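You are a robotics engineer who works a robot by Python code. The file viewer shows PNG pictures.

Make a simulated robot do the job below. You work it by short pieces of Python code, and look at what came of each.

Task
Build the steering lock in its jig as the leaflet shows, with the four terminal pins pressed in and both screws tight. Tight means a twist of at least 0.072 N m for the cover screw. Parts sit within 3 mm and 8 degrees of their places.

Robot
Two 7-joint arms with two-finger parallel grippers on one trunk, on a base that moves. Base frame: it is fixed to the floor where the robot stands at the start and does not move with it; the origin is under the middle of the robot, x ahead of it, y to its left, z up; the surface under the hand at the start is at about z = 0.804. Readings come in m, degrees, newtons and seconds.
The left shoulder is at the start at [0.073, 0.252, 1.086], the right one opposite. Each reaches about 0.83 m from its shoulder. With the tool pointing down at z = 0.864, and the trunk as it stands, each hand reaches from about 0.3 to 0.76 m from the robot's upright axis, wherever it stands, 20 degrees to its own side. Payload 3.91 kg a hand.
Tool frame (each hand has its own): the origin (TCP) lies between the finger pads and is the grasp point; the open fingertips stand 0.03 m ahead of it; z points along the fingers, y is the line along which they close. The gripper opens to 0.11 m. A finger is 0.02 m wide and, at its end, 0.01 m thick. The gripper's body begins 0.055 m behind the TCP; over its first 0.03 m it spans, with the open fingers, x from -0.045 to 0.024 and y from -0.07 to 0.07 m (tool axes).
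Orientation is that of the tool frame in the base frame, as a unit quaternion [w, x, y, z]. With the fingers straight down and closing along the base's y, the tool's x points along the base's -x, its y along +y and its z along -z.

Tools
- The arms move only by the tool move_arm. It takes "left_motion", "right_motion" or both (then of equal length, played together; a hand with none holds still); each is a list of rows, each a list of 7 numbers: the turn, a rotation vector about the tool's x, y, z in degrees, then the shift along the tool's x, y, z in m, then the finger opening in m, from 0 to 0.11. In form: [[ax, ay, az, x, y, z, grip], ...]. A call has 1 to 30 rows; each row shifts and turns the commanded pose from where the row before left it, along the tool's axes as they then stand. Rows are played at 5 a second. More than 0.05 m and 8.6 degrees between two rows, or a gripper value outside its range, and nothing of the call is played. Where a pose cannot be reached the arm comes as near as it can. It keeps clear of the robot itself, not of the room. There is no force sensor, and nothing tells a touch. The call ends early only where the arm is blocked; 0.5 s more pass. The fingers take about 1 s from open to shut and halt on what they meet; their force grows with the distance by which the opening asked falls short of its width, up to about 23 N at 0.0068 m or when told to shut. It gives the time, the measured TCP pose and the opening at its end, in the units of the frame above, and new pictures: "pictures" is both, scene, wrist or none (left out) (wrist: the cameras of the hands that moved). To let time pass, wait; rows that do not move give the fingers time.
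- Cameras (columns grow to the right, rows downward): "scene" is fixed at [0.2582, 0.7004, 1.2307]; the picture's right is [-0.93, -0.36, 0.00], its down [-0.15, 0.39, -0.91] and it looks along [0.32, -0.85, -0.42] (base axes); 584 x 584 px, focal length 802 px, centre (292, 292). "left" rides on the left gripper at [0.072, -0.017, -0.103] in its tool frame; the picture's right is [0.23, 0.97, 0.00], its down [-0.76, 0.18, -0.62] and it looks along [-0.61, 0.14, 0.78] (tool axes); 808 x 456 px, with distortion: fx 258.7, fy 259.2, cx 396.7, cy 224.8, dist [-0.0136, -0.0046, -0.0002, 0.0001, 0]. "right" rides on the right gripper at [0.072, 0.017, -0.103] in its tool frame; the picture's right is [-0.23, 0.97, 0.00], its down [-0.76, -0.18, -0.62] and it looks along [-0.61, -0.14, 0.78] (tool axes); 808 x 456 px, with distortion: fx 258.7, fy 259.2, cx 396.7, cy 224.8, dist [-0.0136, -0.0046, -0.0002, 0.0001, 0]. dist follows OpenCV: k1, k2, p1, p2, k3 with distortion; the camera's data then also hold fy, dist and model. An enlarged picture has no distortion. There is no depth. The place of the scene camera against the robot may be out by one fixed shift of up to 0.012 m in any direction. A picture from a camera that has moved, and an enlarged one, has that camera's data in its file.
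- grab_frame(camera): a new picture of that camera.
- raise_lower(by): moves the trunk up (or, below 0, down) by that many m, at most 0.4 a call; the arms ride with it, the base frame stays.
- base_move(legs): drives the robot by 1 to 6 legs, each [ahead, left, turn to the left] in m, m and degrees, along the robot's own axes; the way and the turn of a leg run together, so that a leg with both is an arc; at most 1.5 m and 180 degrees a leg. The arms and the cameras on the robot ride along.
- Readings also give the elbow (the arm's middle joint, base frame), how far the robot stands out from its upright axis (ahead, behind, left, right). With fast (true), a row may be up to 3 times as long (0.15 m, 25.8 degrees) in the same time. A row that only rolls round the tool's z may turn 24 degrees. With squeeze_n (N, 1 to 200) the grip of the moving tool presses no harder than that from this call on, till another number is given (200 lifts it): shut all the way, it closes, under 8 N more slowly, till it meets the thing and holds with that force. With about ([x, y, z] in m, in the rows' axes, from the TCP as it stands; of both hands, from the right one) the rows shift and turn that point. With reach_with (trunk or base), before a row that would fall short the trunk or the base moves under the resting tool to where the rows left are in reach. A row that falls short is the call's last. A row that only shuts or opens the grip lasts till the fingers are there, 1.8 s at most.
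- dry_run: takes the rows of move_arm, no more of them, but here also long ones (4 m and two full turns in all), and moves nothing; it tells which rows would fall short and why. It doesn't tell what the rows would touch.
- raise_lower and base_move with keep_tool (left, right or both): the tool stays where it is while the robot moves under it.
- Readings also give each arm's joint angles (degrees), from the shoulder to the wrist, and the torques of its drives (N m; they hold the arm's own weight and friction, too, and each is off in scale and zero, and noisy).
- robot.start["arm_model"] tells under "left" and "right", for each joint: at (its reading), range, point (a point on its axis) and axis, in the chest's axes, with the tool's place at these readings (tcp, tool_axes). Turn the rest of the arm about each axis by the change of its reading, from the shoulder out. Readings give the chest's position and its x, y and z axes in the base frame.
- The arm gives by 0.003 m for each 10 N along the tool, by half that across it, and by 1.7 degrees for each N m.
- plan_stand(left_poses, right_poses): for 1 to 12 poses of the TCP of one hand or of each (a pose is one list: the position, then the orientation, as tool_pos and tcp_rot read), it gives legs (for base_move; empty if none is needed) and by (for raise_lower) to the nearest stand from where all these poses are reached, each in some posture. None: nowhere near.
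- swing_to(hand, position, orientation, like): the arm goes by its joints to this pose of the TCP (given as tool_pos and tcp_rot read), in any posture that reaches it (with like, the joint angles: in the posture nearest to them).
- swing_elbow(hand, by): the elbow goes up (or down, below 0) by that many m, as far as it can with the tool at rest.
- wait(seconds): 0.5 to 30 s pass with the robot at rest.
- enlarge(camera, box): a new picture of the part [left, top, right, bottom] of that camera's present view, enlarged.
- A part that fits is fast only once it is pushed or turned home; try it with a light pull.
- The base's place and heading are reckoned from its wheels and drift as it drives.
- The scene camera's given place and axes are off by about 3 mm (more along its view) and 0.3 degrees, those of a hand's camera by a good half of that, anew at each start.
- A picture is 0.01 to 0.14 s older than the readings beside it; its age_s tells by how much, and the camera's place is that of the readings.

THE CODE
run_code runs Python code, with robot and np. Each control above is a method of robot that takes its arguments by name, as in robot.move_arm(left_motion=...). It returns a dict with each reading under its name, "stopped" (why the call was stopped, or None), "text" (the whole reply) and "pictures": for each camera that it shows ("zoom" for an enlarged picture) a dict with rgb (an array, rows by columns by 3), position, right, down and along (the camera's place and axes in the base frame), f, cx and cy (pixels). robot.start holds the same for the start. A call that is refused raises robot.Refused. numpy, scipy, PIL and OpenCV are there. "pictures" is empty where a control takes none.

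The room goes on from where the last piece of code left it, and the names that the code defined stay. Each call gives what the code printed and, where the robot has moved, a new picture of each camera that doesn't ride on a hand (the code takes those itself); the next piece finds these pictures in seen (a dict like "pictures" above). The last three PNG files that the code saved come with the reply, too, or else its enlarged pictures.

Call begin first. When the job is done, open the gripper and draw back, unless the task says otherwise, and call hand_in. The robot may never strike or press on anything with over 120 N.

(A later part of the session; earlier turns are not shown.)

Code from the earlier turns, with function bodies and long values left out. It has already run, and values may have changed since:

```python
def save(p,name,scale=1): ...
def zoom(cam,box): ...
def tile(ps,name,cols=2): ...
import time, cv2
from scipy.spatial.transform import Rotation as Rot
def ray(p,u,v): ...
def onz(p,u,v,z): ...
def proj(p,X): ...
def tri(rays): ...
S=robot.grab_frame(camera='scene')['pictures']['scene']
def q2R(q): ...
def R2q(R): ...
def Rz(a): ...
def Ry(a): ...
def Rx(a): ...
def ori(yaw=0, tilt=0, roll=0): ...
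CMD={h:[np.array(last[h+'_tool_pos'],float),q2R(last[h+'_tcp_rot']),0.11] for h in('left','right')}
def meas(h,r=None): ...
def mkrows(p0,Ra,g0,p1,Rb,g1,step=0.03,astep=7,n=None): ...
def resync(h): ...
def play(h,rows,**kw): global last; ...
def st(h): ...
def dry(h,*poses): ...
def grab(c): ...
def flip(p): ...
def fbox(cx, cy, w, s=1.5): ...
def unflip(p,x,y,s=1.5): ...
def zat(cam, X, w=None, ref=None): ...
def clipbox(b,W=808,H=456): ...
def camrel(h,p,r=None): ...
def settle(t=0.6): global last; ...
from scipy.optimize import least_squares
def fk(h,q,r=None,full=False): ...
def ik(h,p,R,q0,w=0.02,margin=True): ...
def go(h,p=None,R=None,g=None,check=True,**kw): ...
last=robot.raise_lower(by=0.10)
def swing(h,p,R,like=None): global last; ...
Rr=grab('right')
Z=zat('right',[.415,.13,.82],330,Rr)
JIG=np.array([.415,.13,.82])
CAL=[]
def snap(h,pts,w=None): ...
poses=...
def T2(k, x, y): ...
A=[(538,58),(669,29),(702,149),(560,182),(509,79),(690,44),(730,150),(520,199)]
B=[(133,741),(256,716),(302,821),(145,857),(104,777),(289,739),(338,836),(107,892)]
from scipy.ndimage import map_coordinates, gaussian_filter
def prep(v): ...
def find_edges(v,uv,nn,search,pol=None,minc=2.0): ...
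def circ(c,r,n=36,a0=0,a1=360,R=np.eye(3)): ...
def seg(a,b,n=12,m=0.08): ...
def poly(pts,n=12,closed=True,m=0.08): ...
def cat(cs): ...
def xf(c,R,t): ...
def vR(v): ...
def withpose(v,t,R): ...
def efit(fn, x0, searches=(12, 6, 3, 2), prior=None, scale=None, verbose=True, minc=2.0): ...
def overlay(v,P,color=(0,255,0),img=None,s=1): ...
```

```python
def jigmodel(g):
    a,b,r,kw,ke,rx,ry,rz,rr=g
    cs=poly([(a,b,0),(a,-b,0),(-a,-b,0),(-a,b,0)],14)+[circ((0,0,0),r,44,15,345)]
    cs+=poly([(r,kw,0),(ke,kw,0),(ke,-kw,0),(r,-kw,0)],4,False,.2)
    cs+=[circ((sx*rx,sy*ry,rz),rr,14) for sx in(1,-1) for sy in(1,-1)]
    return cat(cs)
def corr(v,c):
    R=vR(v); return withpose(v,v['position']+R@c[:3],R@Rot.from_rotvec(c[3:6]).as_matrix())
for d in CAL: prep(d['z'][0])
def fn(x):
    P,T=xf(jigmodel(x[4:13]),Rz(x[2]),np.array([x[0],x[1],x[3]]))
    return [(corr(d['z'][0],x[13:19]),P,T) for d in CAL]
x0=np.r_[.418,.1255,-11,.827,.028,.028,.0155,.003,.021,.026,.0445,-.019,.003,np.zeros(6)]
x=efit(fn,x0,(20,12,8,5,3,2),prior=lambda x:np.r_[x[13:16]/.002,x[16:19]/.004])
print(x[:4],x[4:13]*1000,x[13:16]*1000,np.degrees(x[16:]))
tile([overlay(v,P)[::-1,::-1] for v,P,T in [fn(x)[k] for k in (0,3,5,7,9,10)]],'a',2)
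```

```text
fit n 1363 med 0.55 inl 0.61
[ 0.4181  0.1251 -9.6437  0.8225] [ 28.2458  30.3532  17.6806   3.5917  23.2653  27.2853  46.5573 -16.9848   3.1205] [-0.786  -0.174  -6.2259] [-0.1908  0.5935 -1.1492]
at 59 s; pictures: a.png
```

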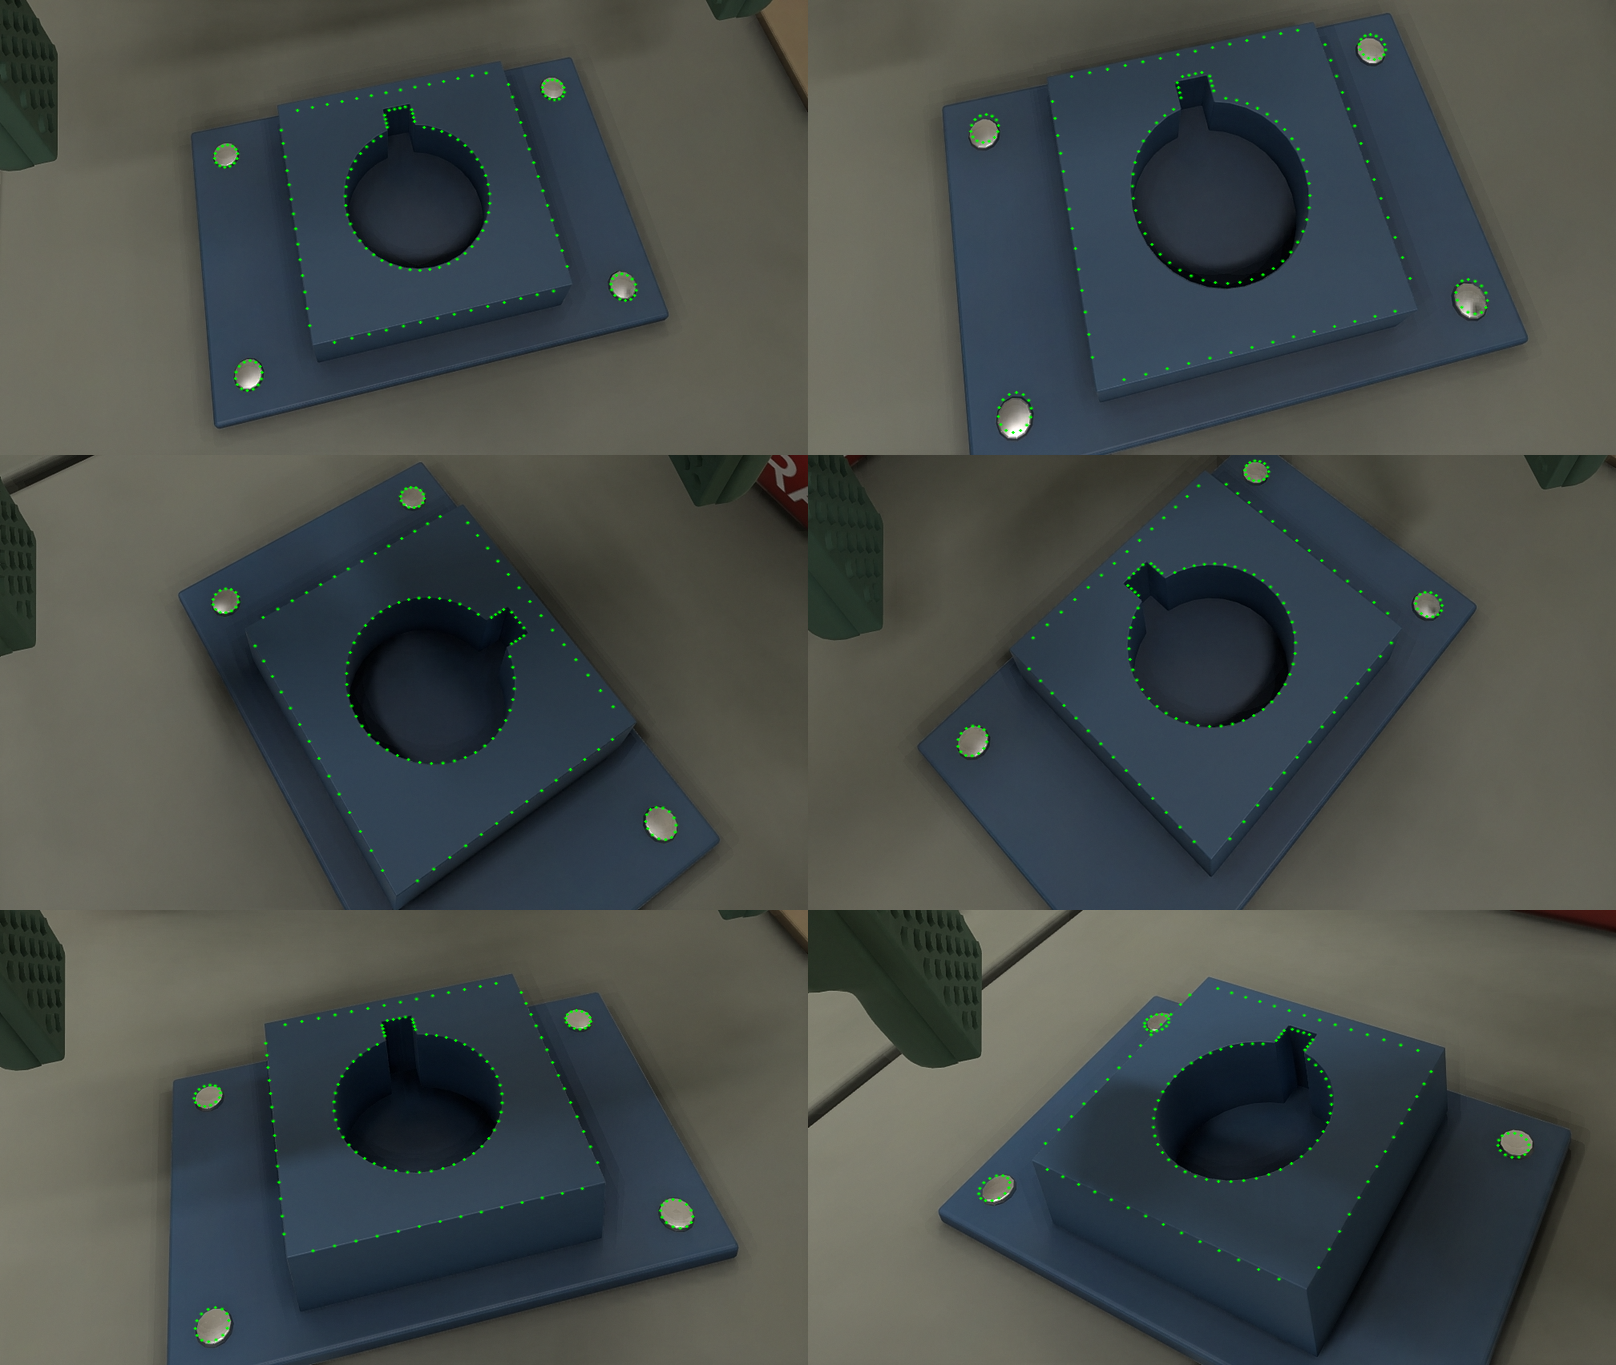

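```python
def jigmodel(g):
    a,b,r,kw,ke,rx,ry,rz,rr,a2,rx2=g
    cs=poly([(a,b,0),(a,-b,0),(-a2,-b,0),(-a2,b,0)],14)+[circ((0,0,0),r,44,15,345)]
    cs+=poly([(r,kw,0),(ke,kw,0),(ke,-kw,0),(r,-kw,0)],4,False,.2)
    cs+=[circ((sx,sy*ry,rz),rr,14) for sx in(rx,-rx2) for sy in(1,-1)]
    return cat(cs)
N=len(CAL)
def fn(x):
    P,T=xf(jigmodel(x[4:15]),Rz(x[2]),np.array([x[0],x[1],x[3]]))
    return [(corr(corr(d['z'][0],x[15:21]),x[21+6*k:27+6*k]),P,T) for k,d in enumerate(CAL)]
x0=np.r_[.418,.1251,-10.5,.825,.0295,.0295,.0172,.0035,.0227,.0267,.0455,-.0165,.003,.0275,.0267,np.zeros(6+6*N)]
pr=lambda x:np.r_[x[15:18]/.002,x[18:21]/.003,(x[21:].reshape(-1,6)/np.r_[[.001]*3,[.002]*3]).ravel()]*0.4
t0=time.time()
x=efit(fn,x0,(14,8,5,3,2),prior=pr); print(time.time()-t0)
print(x[:4],x[4:15]*1000,x[15:18]*1000,np.degrees(x[18:21]))
print((x[21:].reshape(-1,6)*np.r_[[1000]*3,[57.3]*3]).round(2))
tile([overlay(v,P)[::-1,::-1] for v,P,T in [fn(x)[k] for k in (0,3,5,7,9,10)]],'a',2)
xj=x.copy()
for (v,_,_),d in zip(fn(x),CAL):
    o=[]
    for t,R in (d['tcp'],d['cmd'],fk('right',d['q'],d['r'])):
        o+=[((R.T@(v['position']-t))*1000).round(1)]
    print(*o)
```

```text
fit n 1815 med 0.12 inl 0.99
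5.360445261001587
[  0.4179   0.1248 -10.8674   0.8231] [ 29.635   29.62    17.2969   3.5111  22.8122  26.7455  45.5355 -16.8013   3.0719  27.6432  26.6867] [ 0.0291 -0.6986 -2.7261] [-0.1191 -0.0841 -0.0949]
[[-0.17 -0.79  1.1   0.03 -0.02  0.02]
 [ 0.31  0.14 -0.63 -0.07  0.02 -0.05]
 [ 0.14 -0.    0.59  0.03 -0.02 -0.05]
 [-1.05  0.49 -0.1  -0.07 -0.04  0.11]
 [ 0.81  1.59 -0.88  0.    0.03  0.02]
 [ 0.05 -0.32  0.43  0.01 -0.01 -0.04]
 [-1.1  -1.23  0.28 -0.07 -0.04 -0.02]
 [-0.21  0.41 -0.71 -0.   -0.01  0.03]
 [ 0.09  0.28 -0.34  0.01  0.06 -0.02]
 [-0.16 -0.    0.07 -0.   -0.02  0.05]
 [ 0.69 -0.71 -0.05  0.06  0.03 -0.04]]
[  73.3   17.9 -104.5] [  75.6   17.5 -106.1] [  74.1   16.5 -105.2]
[  74.2   18.1 -105. ] [  75.8   17.2 -106.7] [  74.3   17.9 -105.2]
[  74.3   17.7 -106.9] [  75.    16.3 -106.6] [  74.2   17.9 -105.4]
[  75.    16.6 -105.8] [  76.1   16.1 -106. ] [  75.3   18.2 -105. ]
[  74.3   15.9 -104.6] [  74.5   17.2 -105.8] [  74.5   18.4 -104.9]
[  74.1   16.2 -106.5] [  75.3   16.3 -106. ] [  74.5   17.3 -105.3]
[  73.5   16.4 -104.8] [  75.1   16.3 -105.2] [  74.2   16.  -104.5]
[  74.1   18.1 -105.6] [  75.    17.7 -106. ] [  73.9   18.7 -104.3]
[  75.1   17.1 -105.3] [  74.9   17.7 -106.2] [  74.6   16.9 -105.1]
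[  73.2   17.4 -105.1] [  72.7   16.1 -105.1] [  73.2   16.7 -105.7]
[  74.    16.9 -105.7] [  73.4   17.2 -105.8] [  74.1   17.2 -105.1]
at 59 s; pictures: a.png
```

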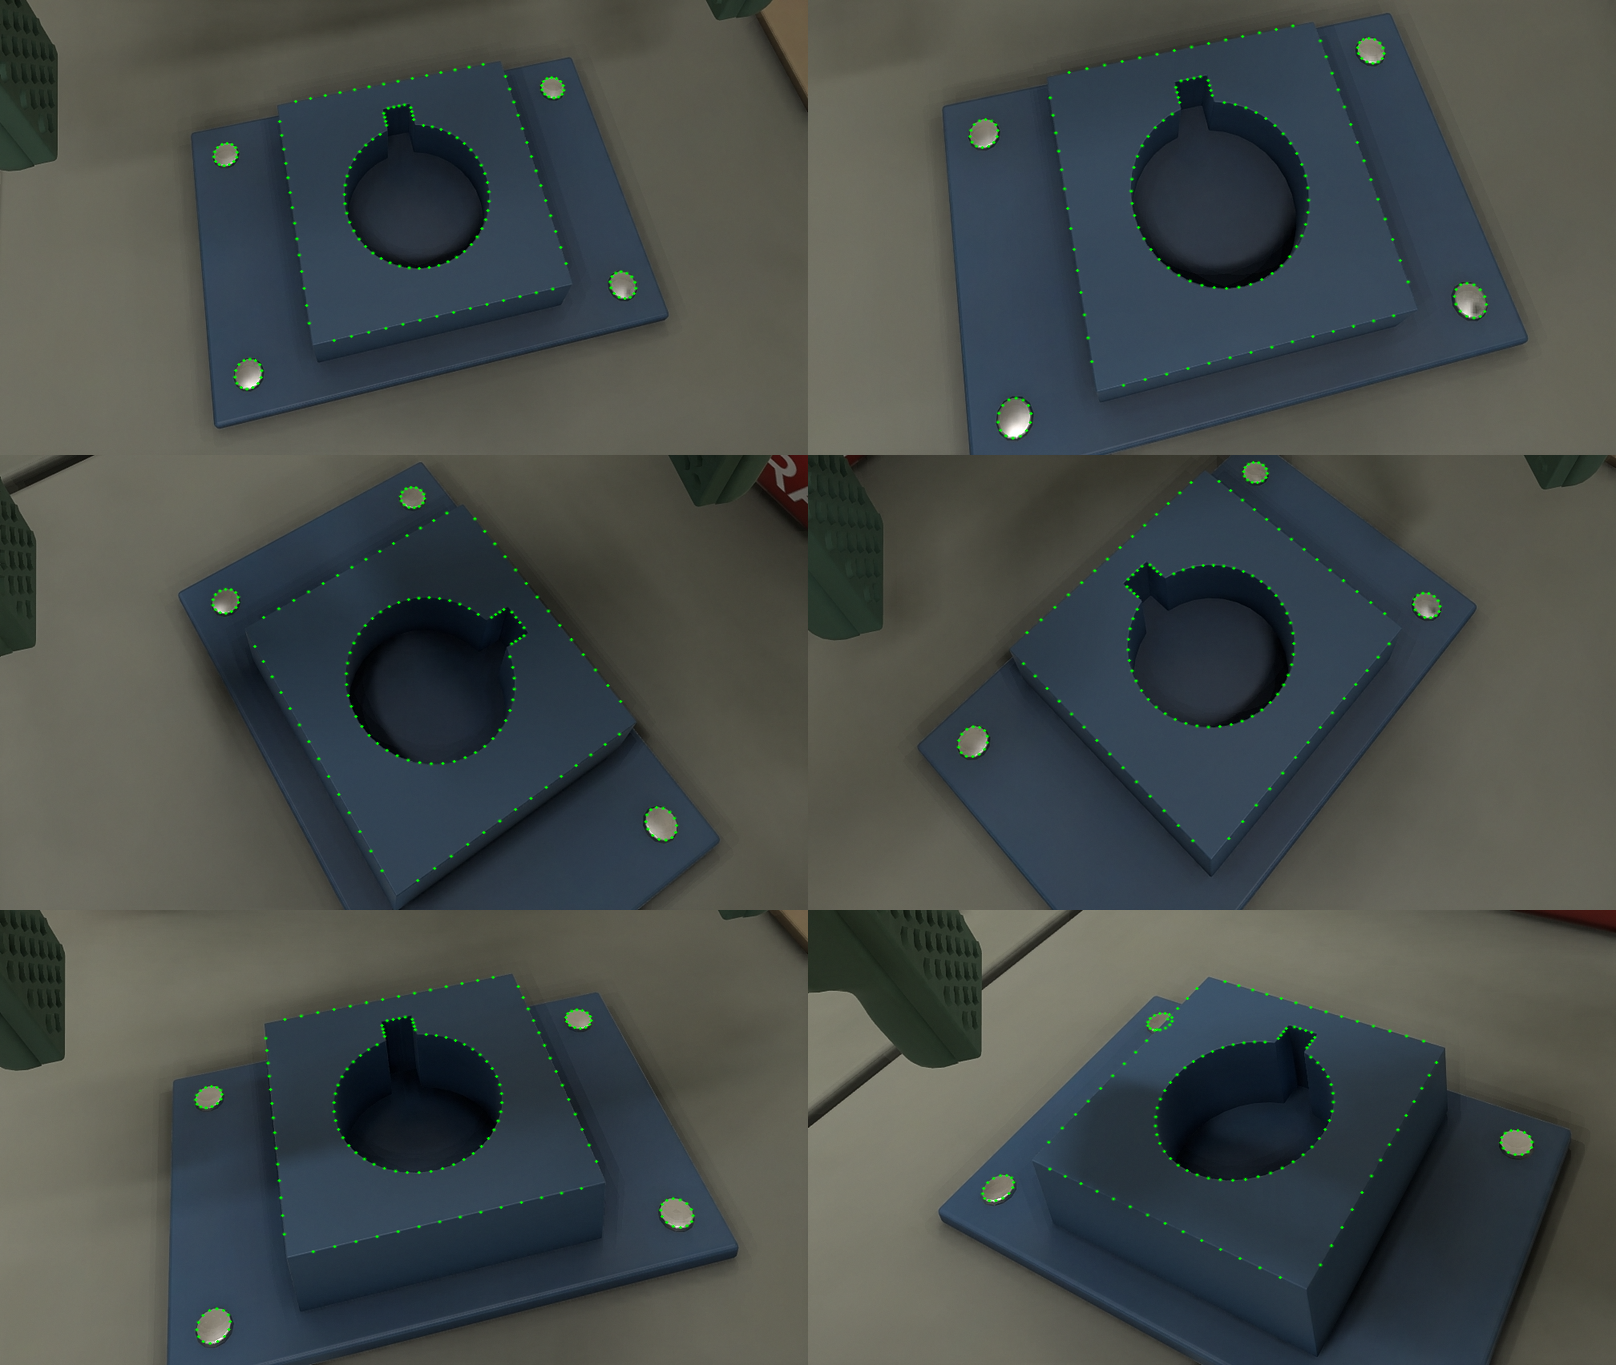

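```python
def grip(h,g,n=1,**kw):
    CMD[h][2]=g
    play(h,[[0,0,0,0,0,0,float(g)]]*n,**kw); print('grip',last[h+'_grip_width'])
    return last[h+'_grip_width']
def tip(h,dz=0.03):
    p,R,_=CMD[h]; return p+R[:,2]*dz
def zs(X,w=98): return zat('scene',X,w,S)
go('right',[.418,.125,0.90],ori(-10.87,0)); settle()
FG={}
for g in (0.11,0.07,0.04,0.02,0.0):
    grip('right',g); settle(); p,R,_=CMD['right']
    P=grab('right'); FG[g]=dict(w=last['right_grip_width'],P=P,z=[zat('right',p+R@[0,s*g/2,.024],135,P) for s in(1,-1)],s=zs(tip('right',.02),98 if g<.05 else 160))
tile([flip(z) for g in (0.11,0.04,0.02) for z in FG[g]['z']],'a')
tile([FG[g]['s'] for g in (0.11,0.04,0.02,0.0)],'b')
```

```text
right pos [0.4191 0.1248 0.9011] err mm [ 1.1 -0.2  1.1] rot err [-0.09  0.24  0.32] grip 0.1099 J [113.4, -11.1, -111.8, 76.8, 98.5, -69.0, 96.3]
grip 0.1099
grip 0.07
grip 0.0399
grip 0.0199
grip 0.0
at 66 s; pictures: scene, a.png, b.png
```

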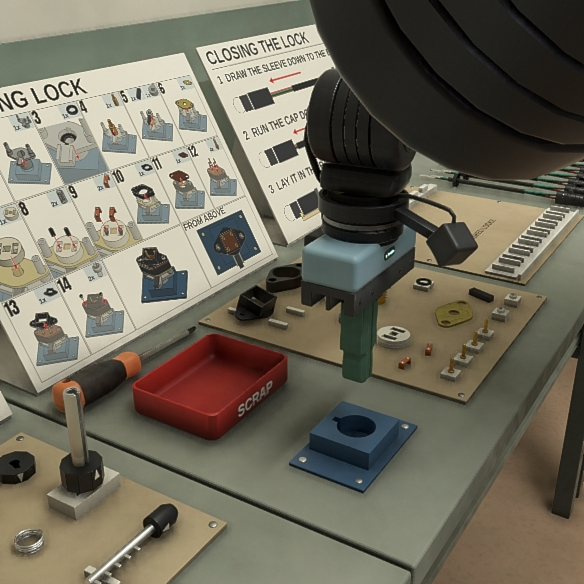

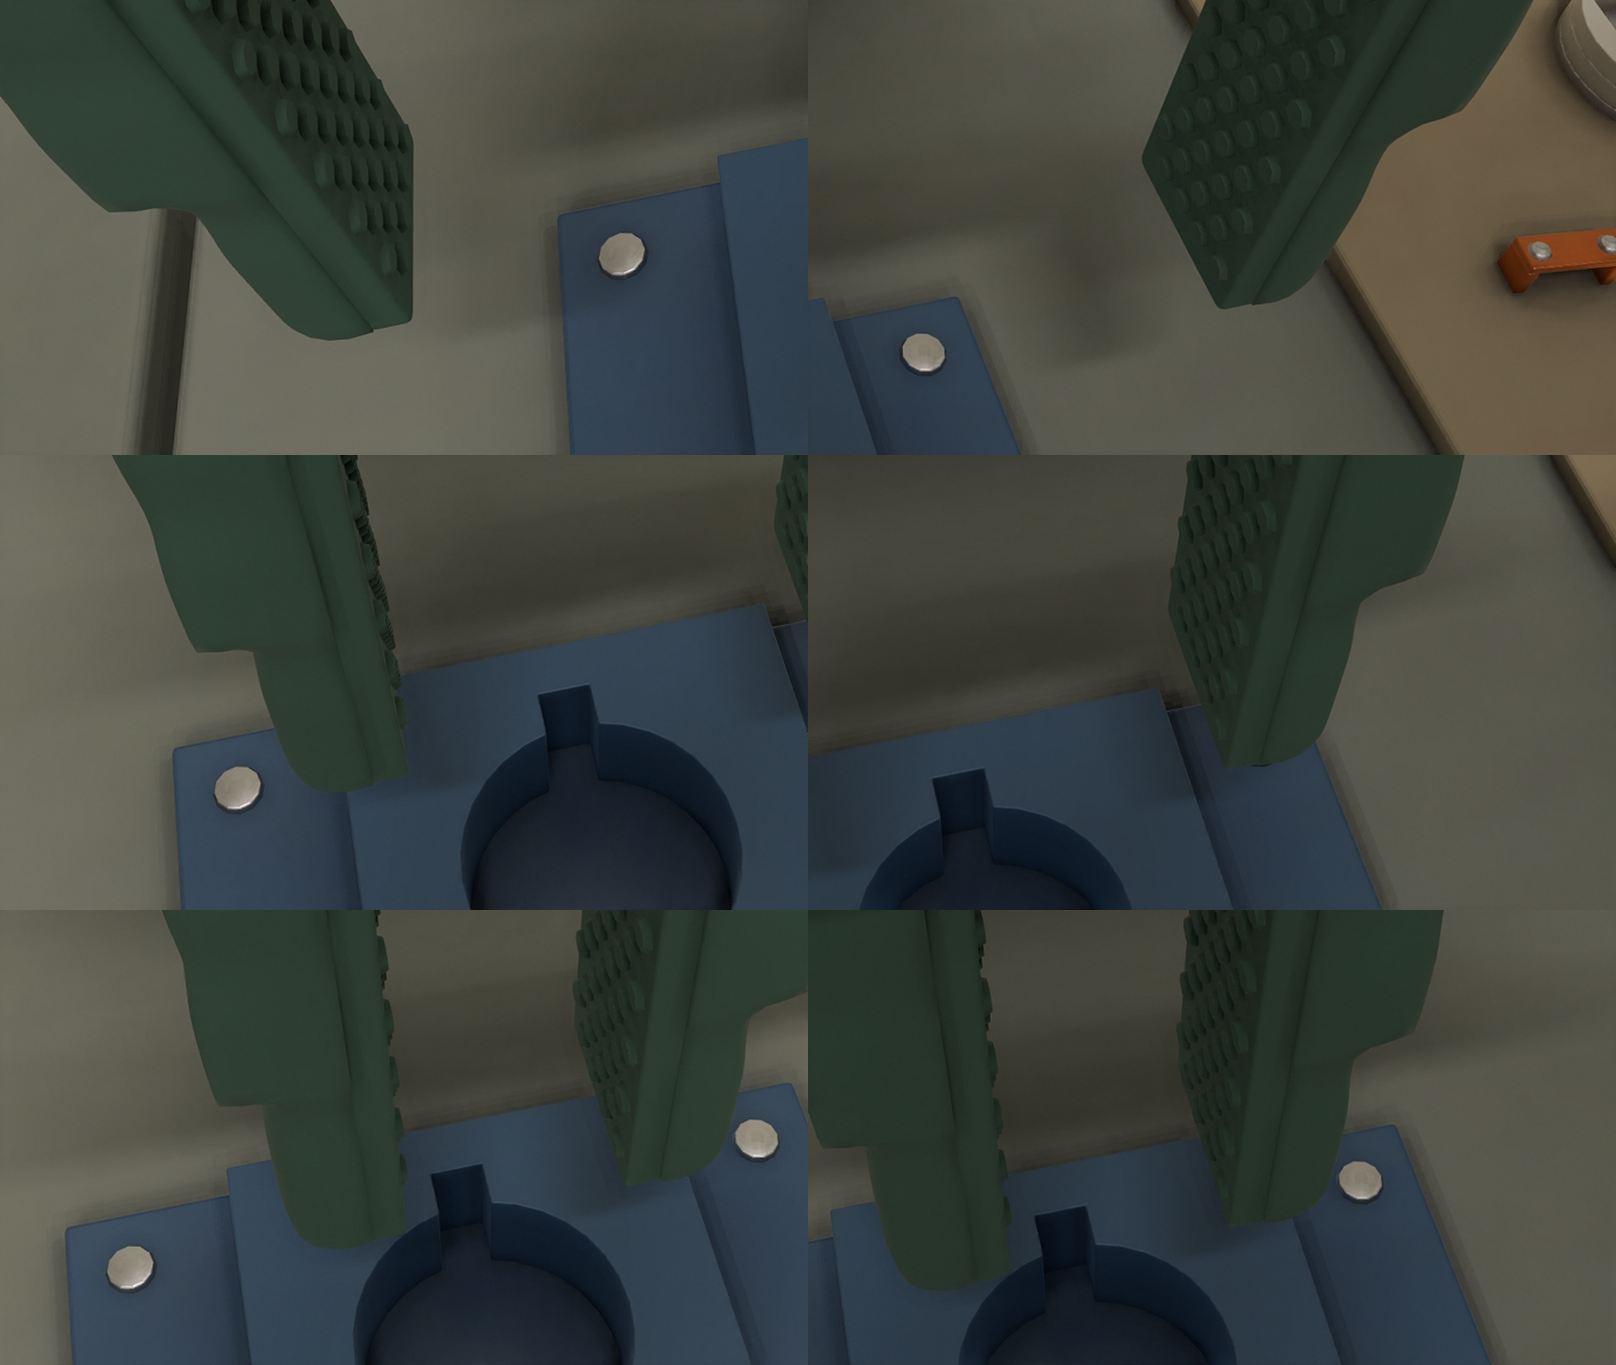

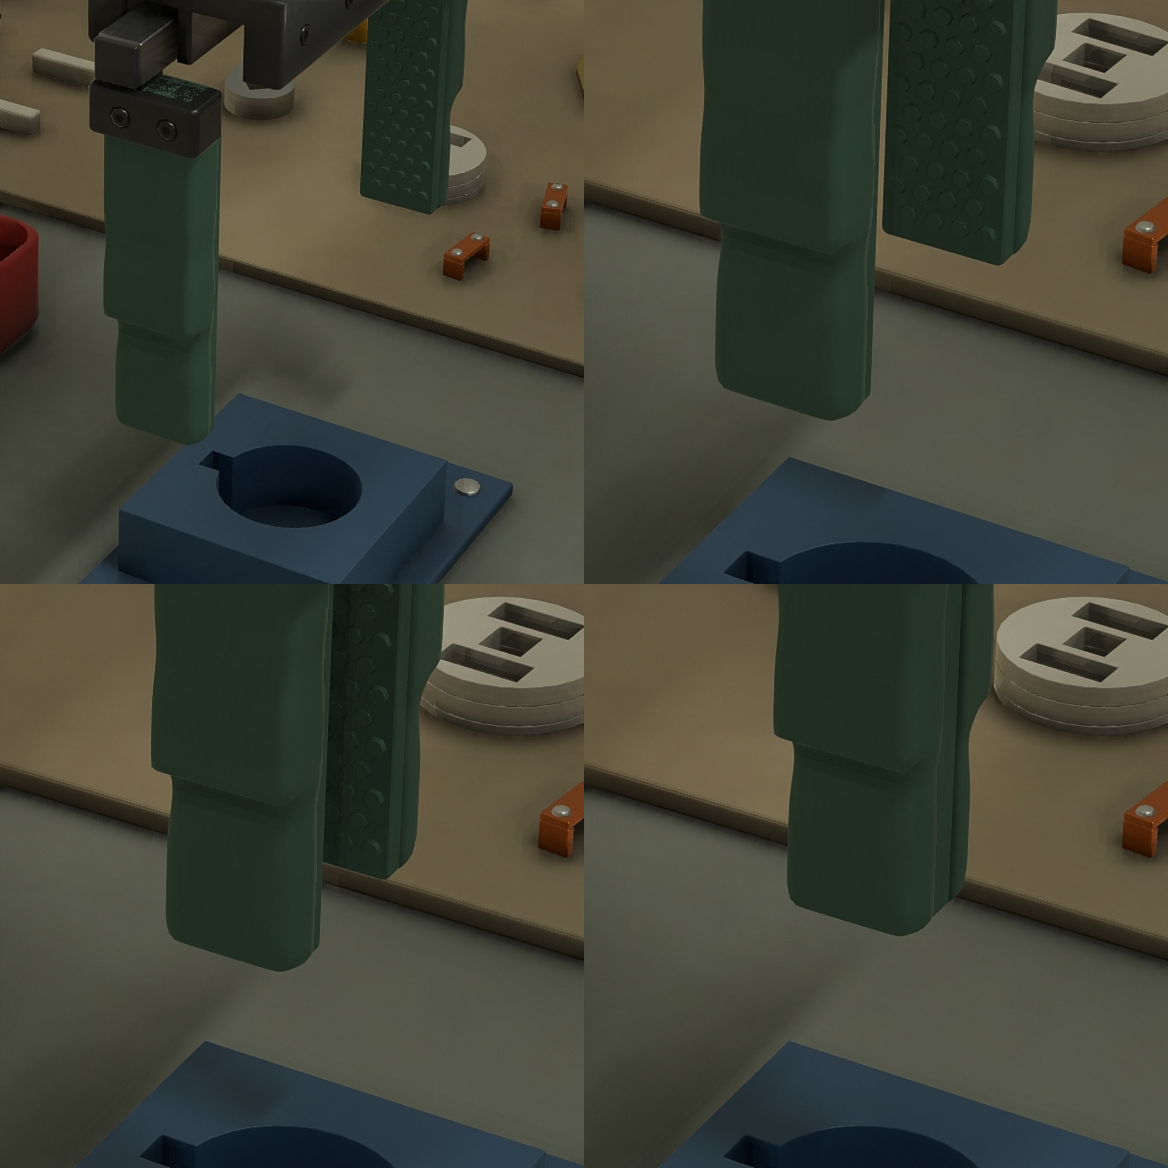

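```python
# mean camera rotation in tool frame
Rs=[d['tcp'][1].T@vR(d['full']) for d in CAL]
Rm=Rot.from_matrix(np.array(Rs)).mean().as_matrix()
RC0=Rm@Rot.from_rotvec(xj[18:21]).as_matrix(); print(Rm,RC0)
for g in FG:
    for z in FG[g]['z']: prep(z)
def fingermodel(w,s,off,hw,far=True,zt=.03):
    y=s*(w/2+off)
    cs=[seg((hw,y+s*.0005,zt),(hw,y+s*.0028,zt),4,.1)]
    if far: cs+=[seg((-hw,y,zt),(hw,y,zt),14,.1),seg((-hw,y,zt),(-hw,y,zt-.02),10,.1)]
    return cat(cs)
def fn(x):
    out=[]
    for g in (0.11,0.07,0.04,0.02):
        for s,z in zip((1,-1),FG[g]['z']):
            v=withpose(z,x[:3],RC0@Rot.from_rotvec(x[3:6]).as_matrix())
            far=(s<0) or g>0.05
            out.append((v,*fingermodel(FG[g]['w'],s,x[6],x[7],far)))
    return out
x0=np.r_[.0742,.0173,-.1053,0,0,0,0,.01]
tile([overlay(v,P)[::-1,::-1] for v,P,T in fn(x0)[:4]],'b',2)
x=efit(fn,x0,(10,6,3,2),prior=lambda x:np.r_[x[3:6]/.001*.4])
print(x[:3]*1000,np.degrees(x[3:6]),x[6:]*1000,efit.sd*1000)
tile([overlay(v,P)[::-1,::-1] for v,P,T in [fn(x)[k] for k in (0,1,2,3,6,7)]],'a',2)
```

```text
[[-0.2277 -0.7614 -0.6069]
 [ 0.9737 -0.1784 -0.1414]
 [-0.0006 -0.6232  0.7821]] [[-0.2273 -0.7606 -0.6082]
 [ 0.9738 -0.1765 -0.1432]
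 [ 0.0016 -0.6248  0.7808]]
fit n 178 med 0.17 inl 0.94
[  74.9075   17.2787 -105.4384] [ 0.0051  0.0024 -0.1063] [0.7134 9.6756] [0.0967 0.0766 0.0731 0.7106 0.4672 0.1886 0.0154 0.0101]
at 66 s; pictures: b.png, a.png
```

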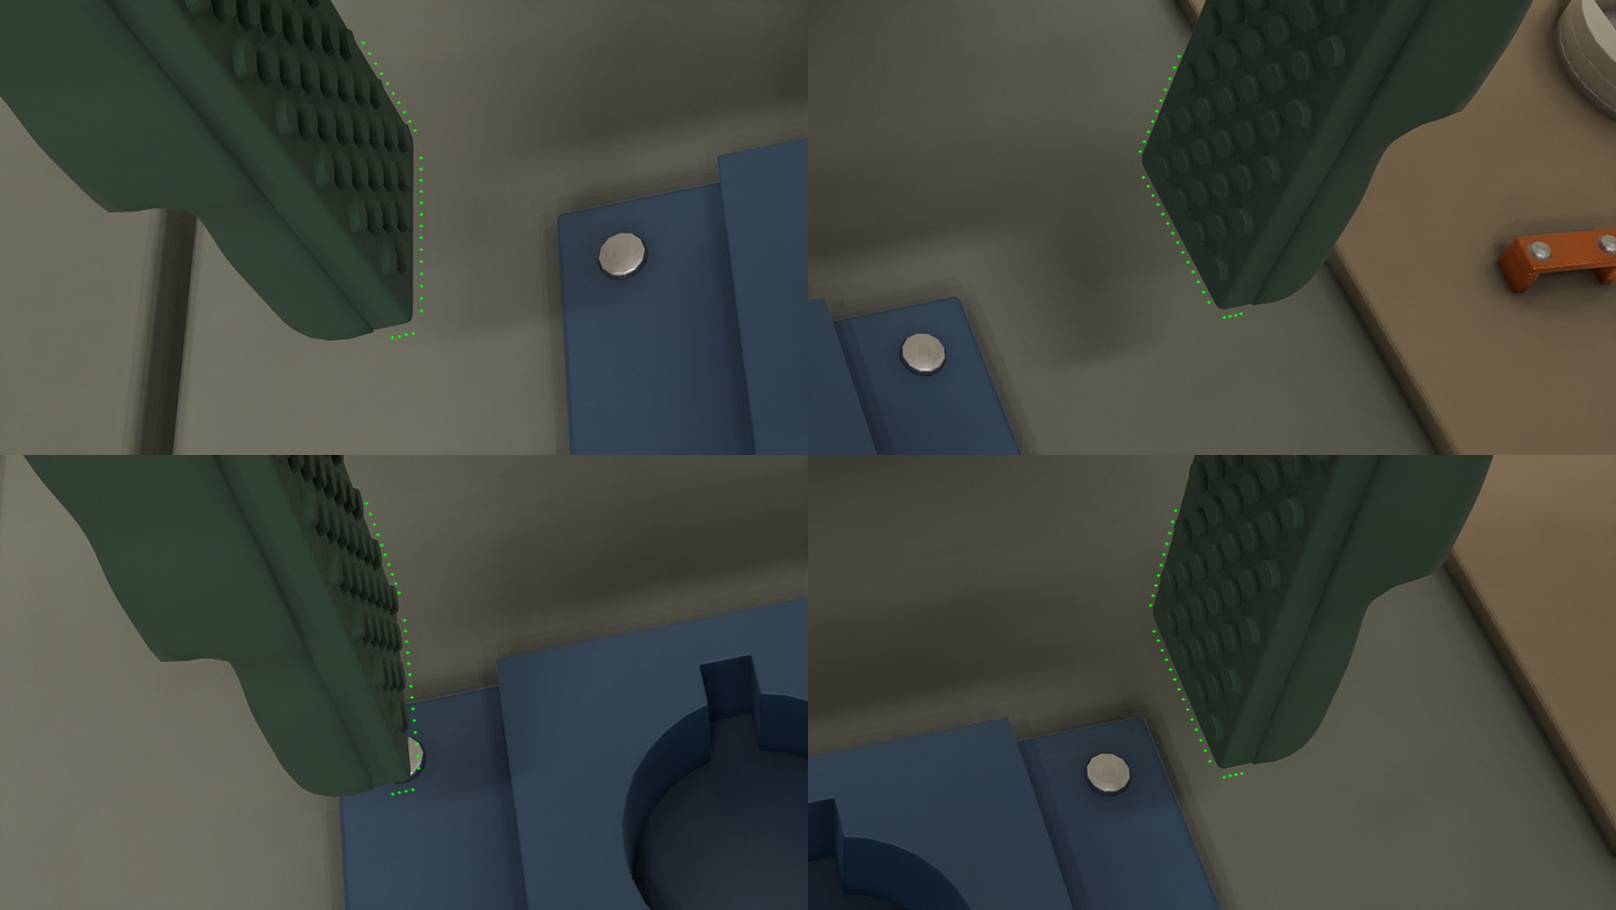

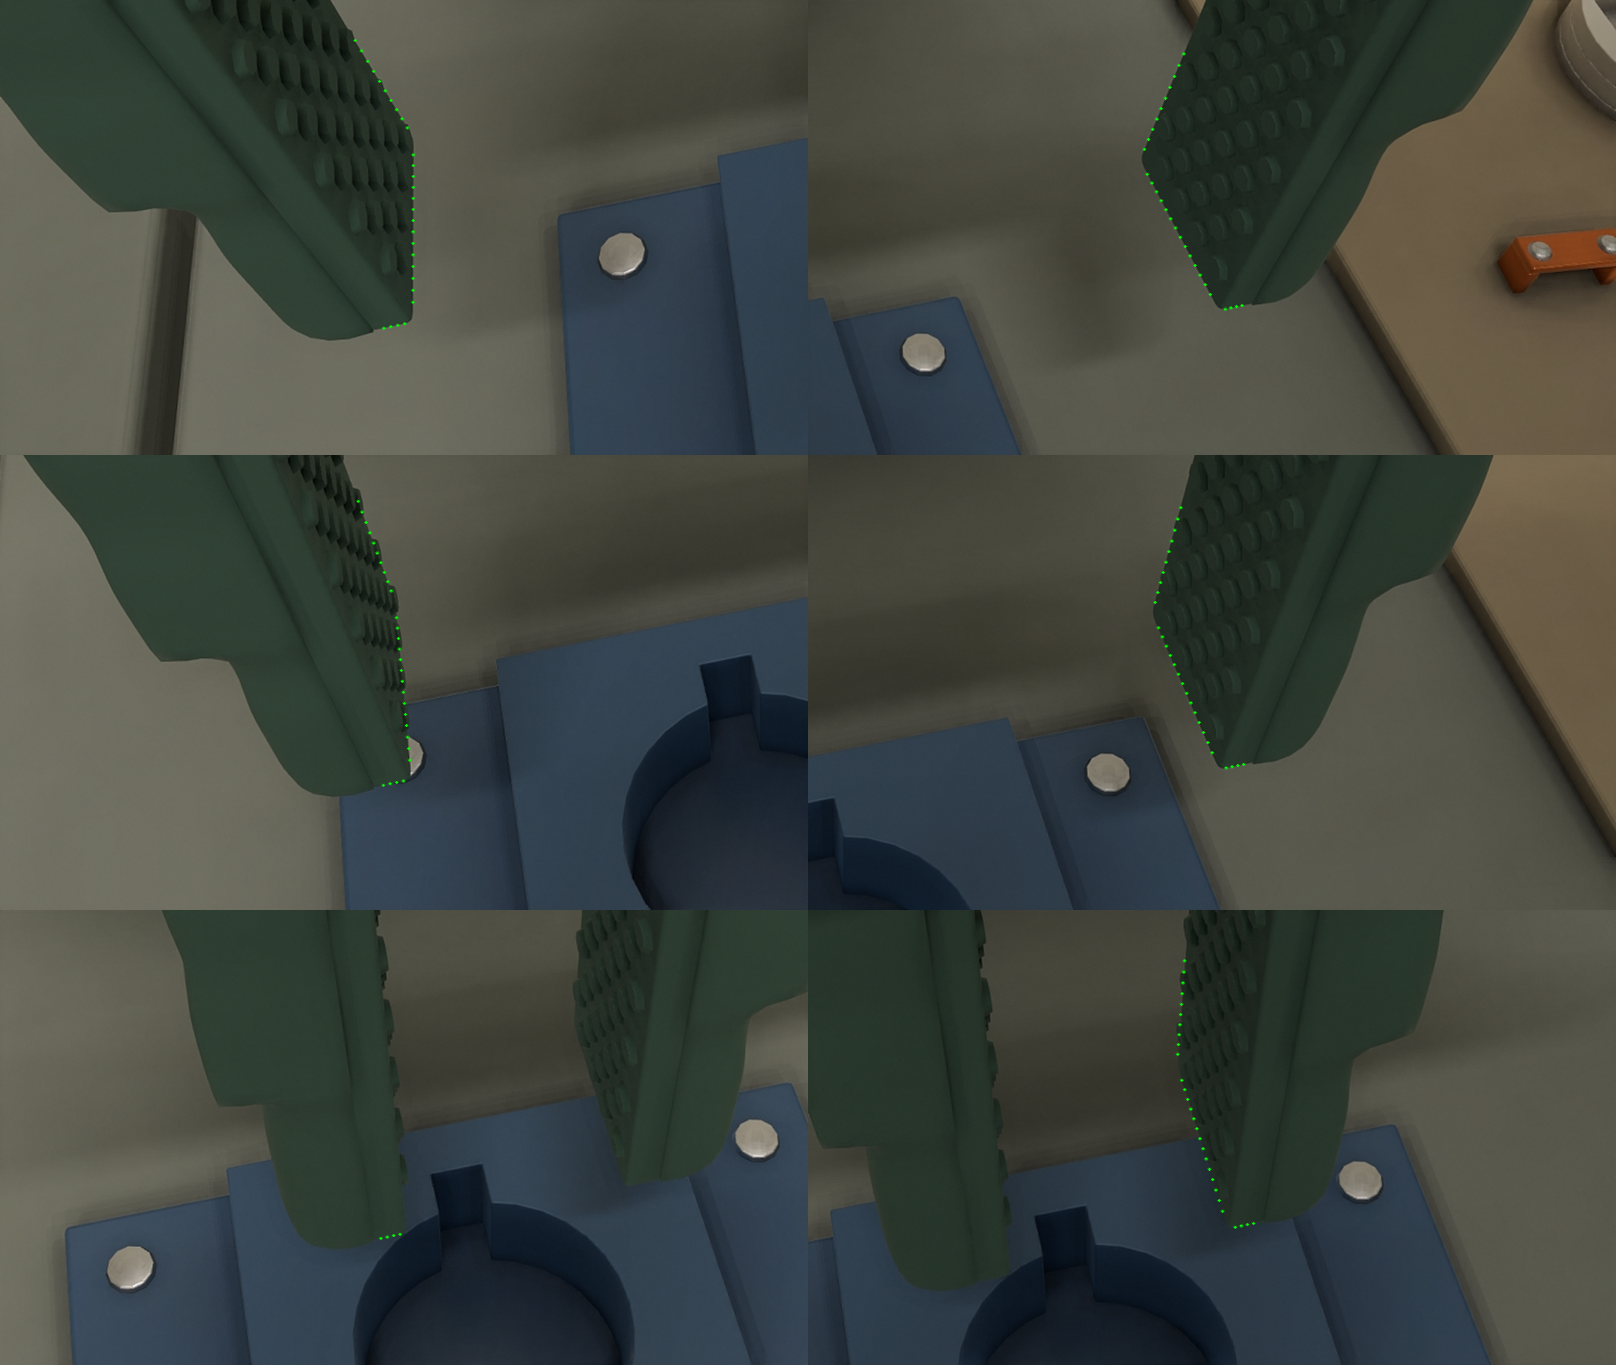

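```python
TC={'right':np.array([.0747,.0173,-.1054])}; RC={'right':RC0@Rot.from_rotvec(x[3:6]).as_matrix()}
grip('right',0.11)
go('right',[.42,.10,1.0],ori(-10,0),v=False); settle()
SJ=zs([.418,.125,.815],135); prep(SJ)
JG=xj[4:15].copy(); JP=xj[:4].copy()
def jigW(): return xf(jigmodel(JG),Rz(JP[2]),np.array([JP[0],JP[1],JP[3]]))
def fn(x): return [(corr(SJ,np.r_[x,0,0,0]),*jigW())]
print(proj(SJ,[JP[0],JP[1],JP[3]]))
save(overlay(SJ,jigW()[0]),'a',1.5)
BR=[onz(S,u,v,.808) for u,v in((208,321),(462,396),(540,297),(320,248))]; print(BR)
tile([zs(b,60) for b in BR],'b')
```

```text
grip 0.1103
[293.5825 257.5431]
[array([ 0.6472, -0.0455,  0.808 ]), array([0.3417, 0.0126, 0.808 ]), array([ 0.2916, -0.2515,  0.808 ]), array([ 0.6005, -0.3101,  0.808 ])]
at 70 s; pictures: scene, a.png, b.png
```

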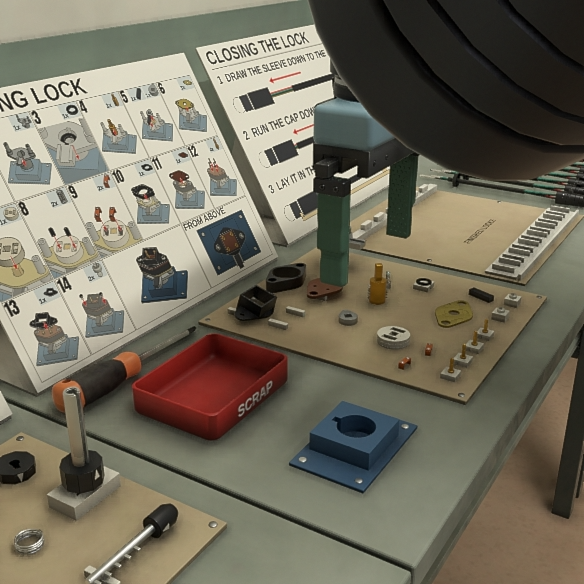

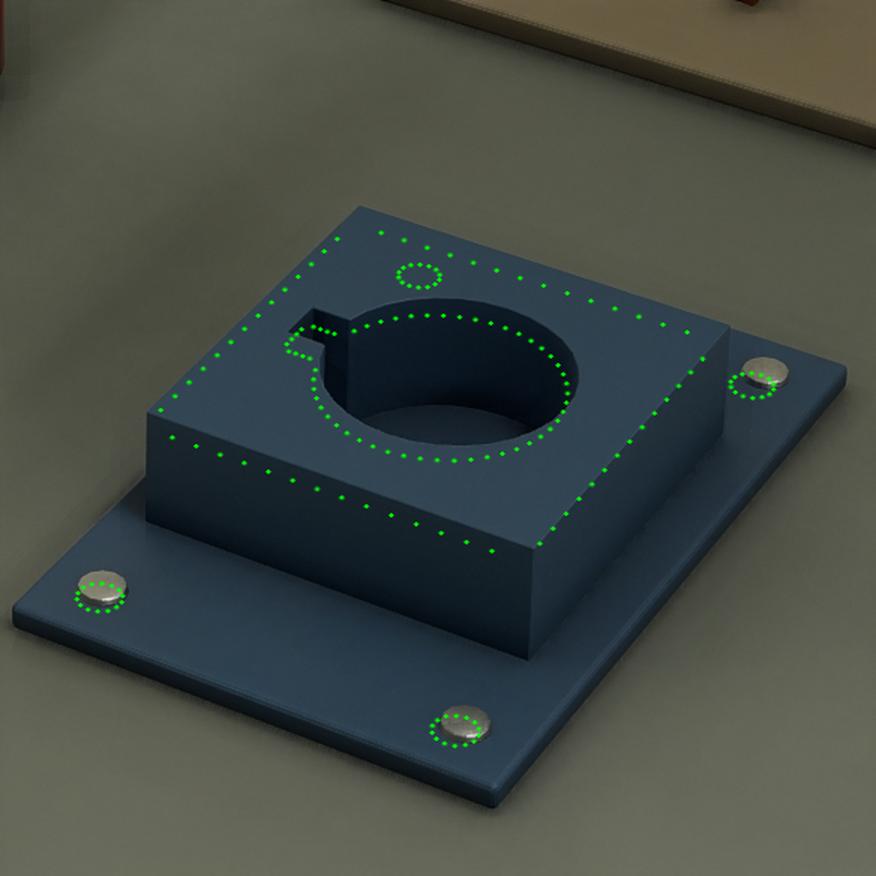

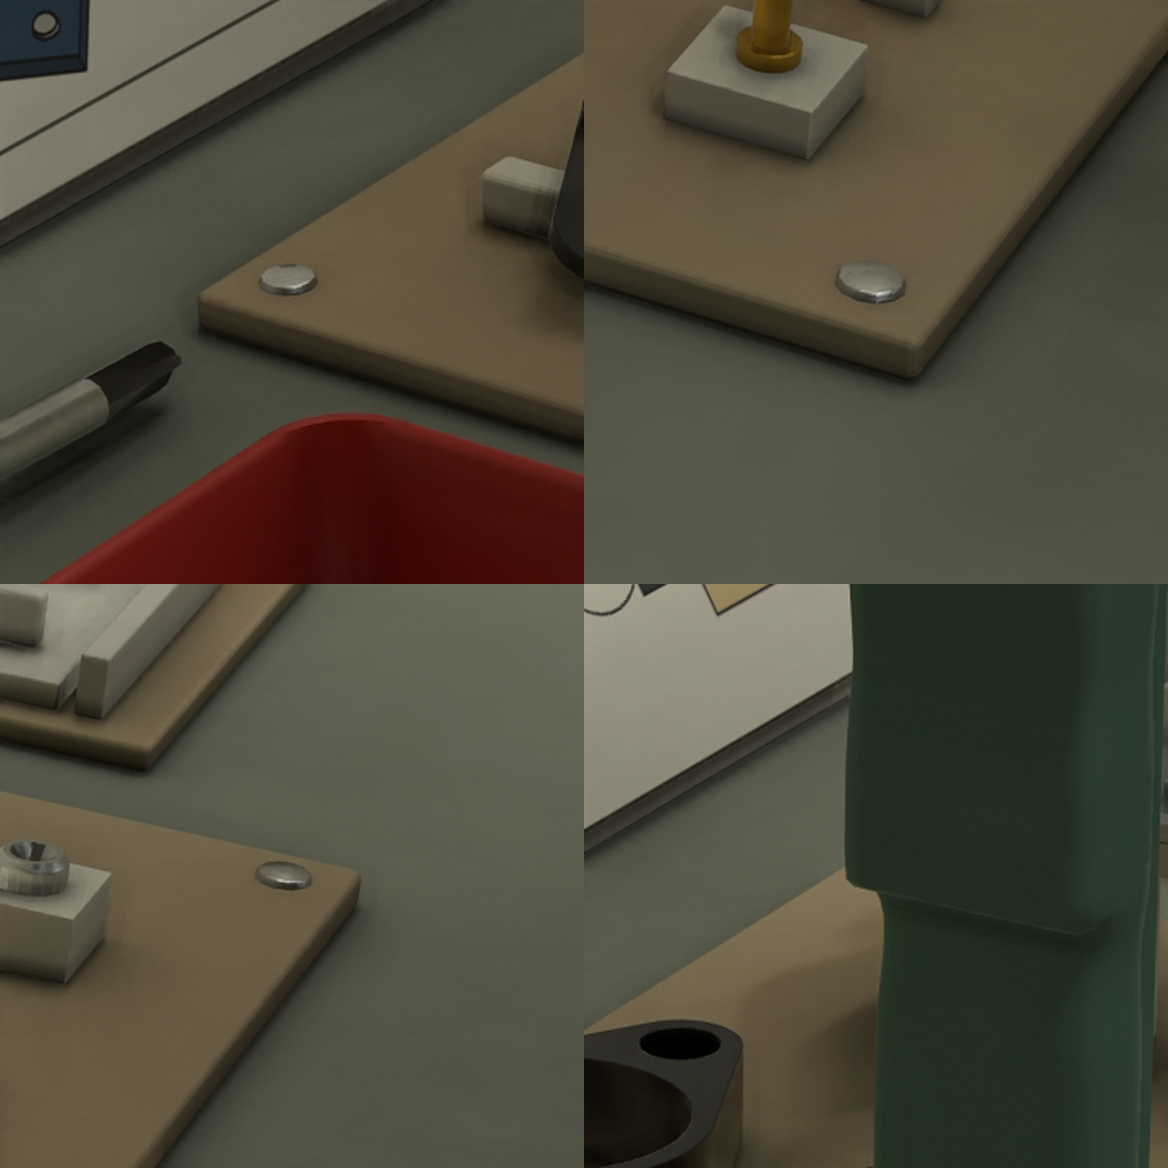

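```python
def camfrom(h,p,R): return p+R@TC[h],R@RC[h]
def fixv(v,h='right',r=None):
    # camera pose from readings (averaged), with calibrated mount
    r=r or last
    p1,R1=meas(h,r); p2,R2=fk(h,r[h+'_joint angles'],r)
    R=vR(v)@Rot.from_rotvec(DC[h][3:]).as_matrix(); Rt=R@RC[h].T
    t3=v['position']+vR(v)@DC[h][:3]-Rt@TC[h]
    t=(p1+t3+p2)/3
    return withpose(v,t+Rt@TC[h],R)
Tn=np.mean([d['tcp'][1].T@(d['full']['position']-d['tcp'][0]) for d in CAL],0); print(Tn)
Tn=np.array([.072,.017,-.1035])
DC={'right':np.r_[Rm.T@(TC['right']-Tn),Rot.from_matrix(Rm.T@RC['right']).as_rotvec()]}; print(DC)
go('right',[.48,-.14,1.02],ori(-10.9,0)); settle()
P=fixv(grab('right')); 
Z=fixv(zat('right',[.47,-.15,.81],440,P)); 
im=np.ascontiguousarray(cv2.resize(flip(Z),None,fx=2,fy=2,interpolation=cv2.INTER_CUBIC)); save(im,'a')
```

```text
[ 0.0719  0.0166 -0.1037]
{'right': array([-0.0003, -0.0009, -0.0032, -0.002 , -0.0014, -0.0035])}
right pos [ 0.4776 -0.1401  1.0202] err mm [-2.4 -0.1  0.2] rot err [-0.13 -0.1  -0.01] grip 0.1103 J [127.2, 31.9, -109.7, 102.7, 101.9, -77.0, 77.9]
at 73 s; pictures: scene, a.png
```

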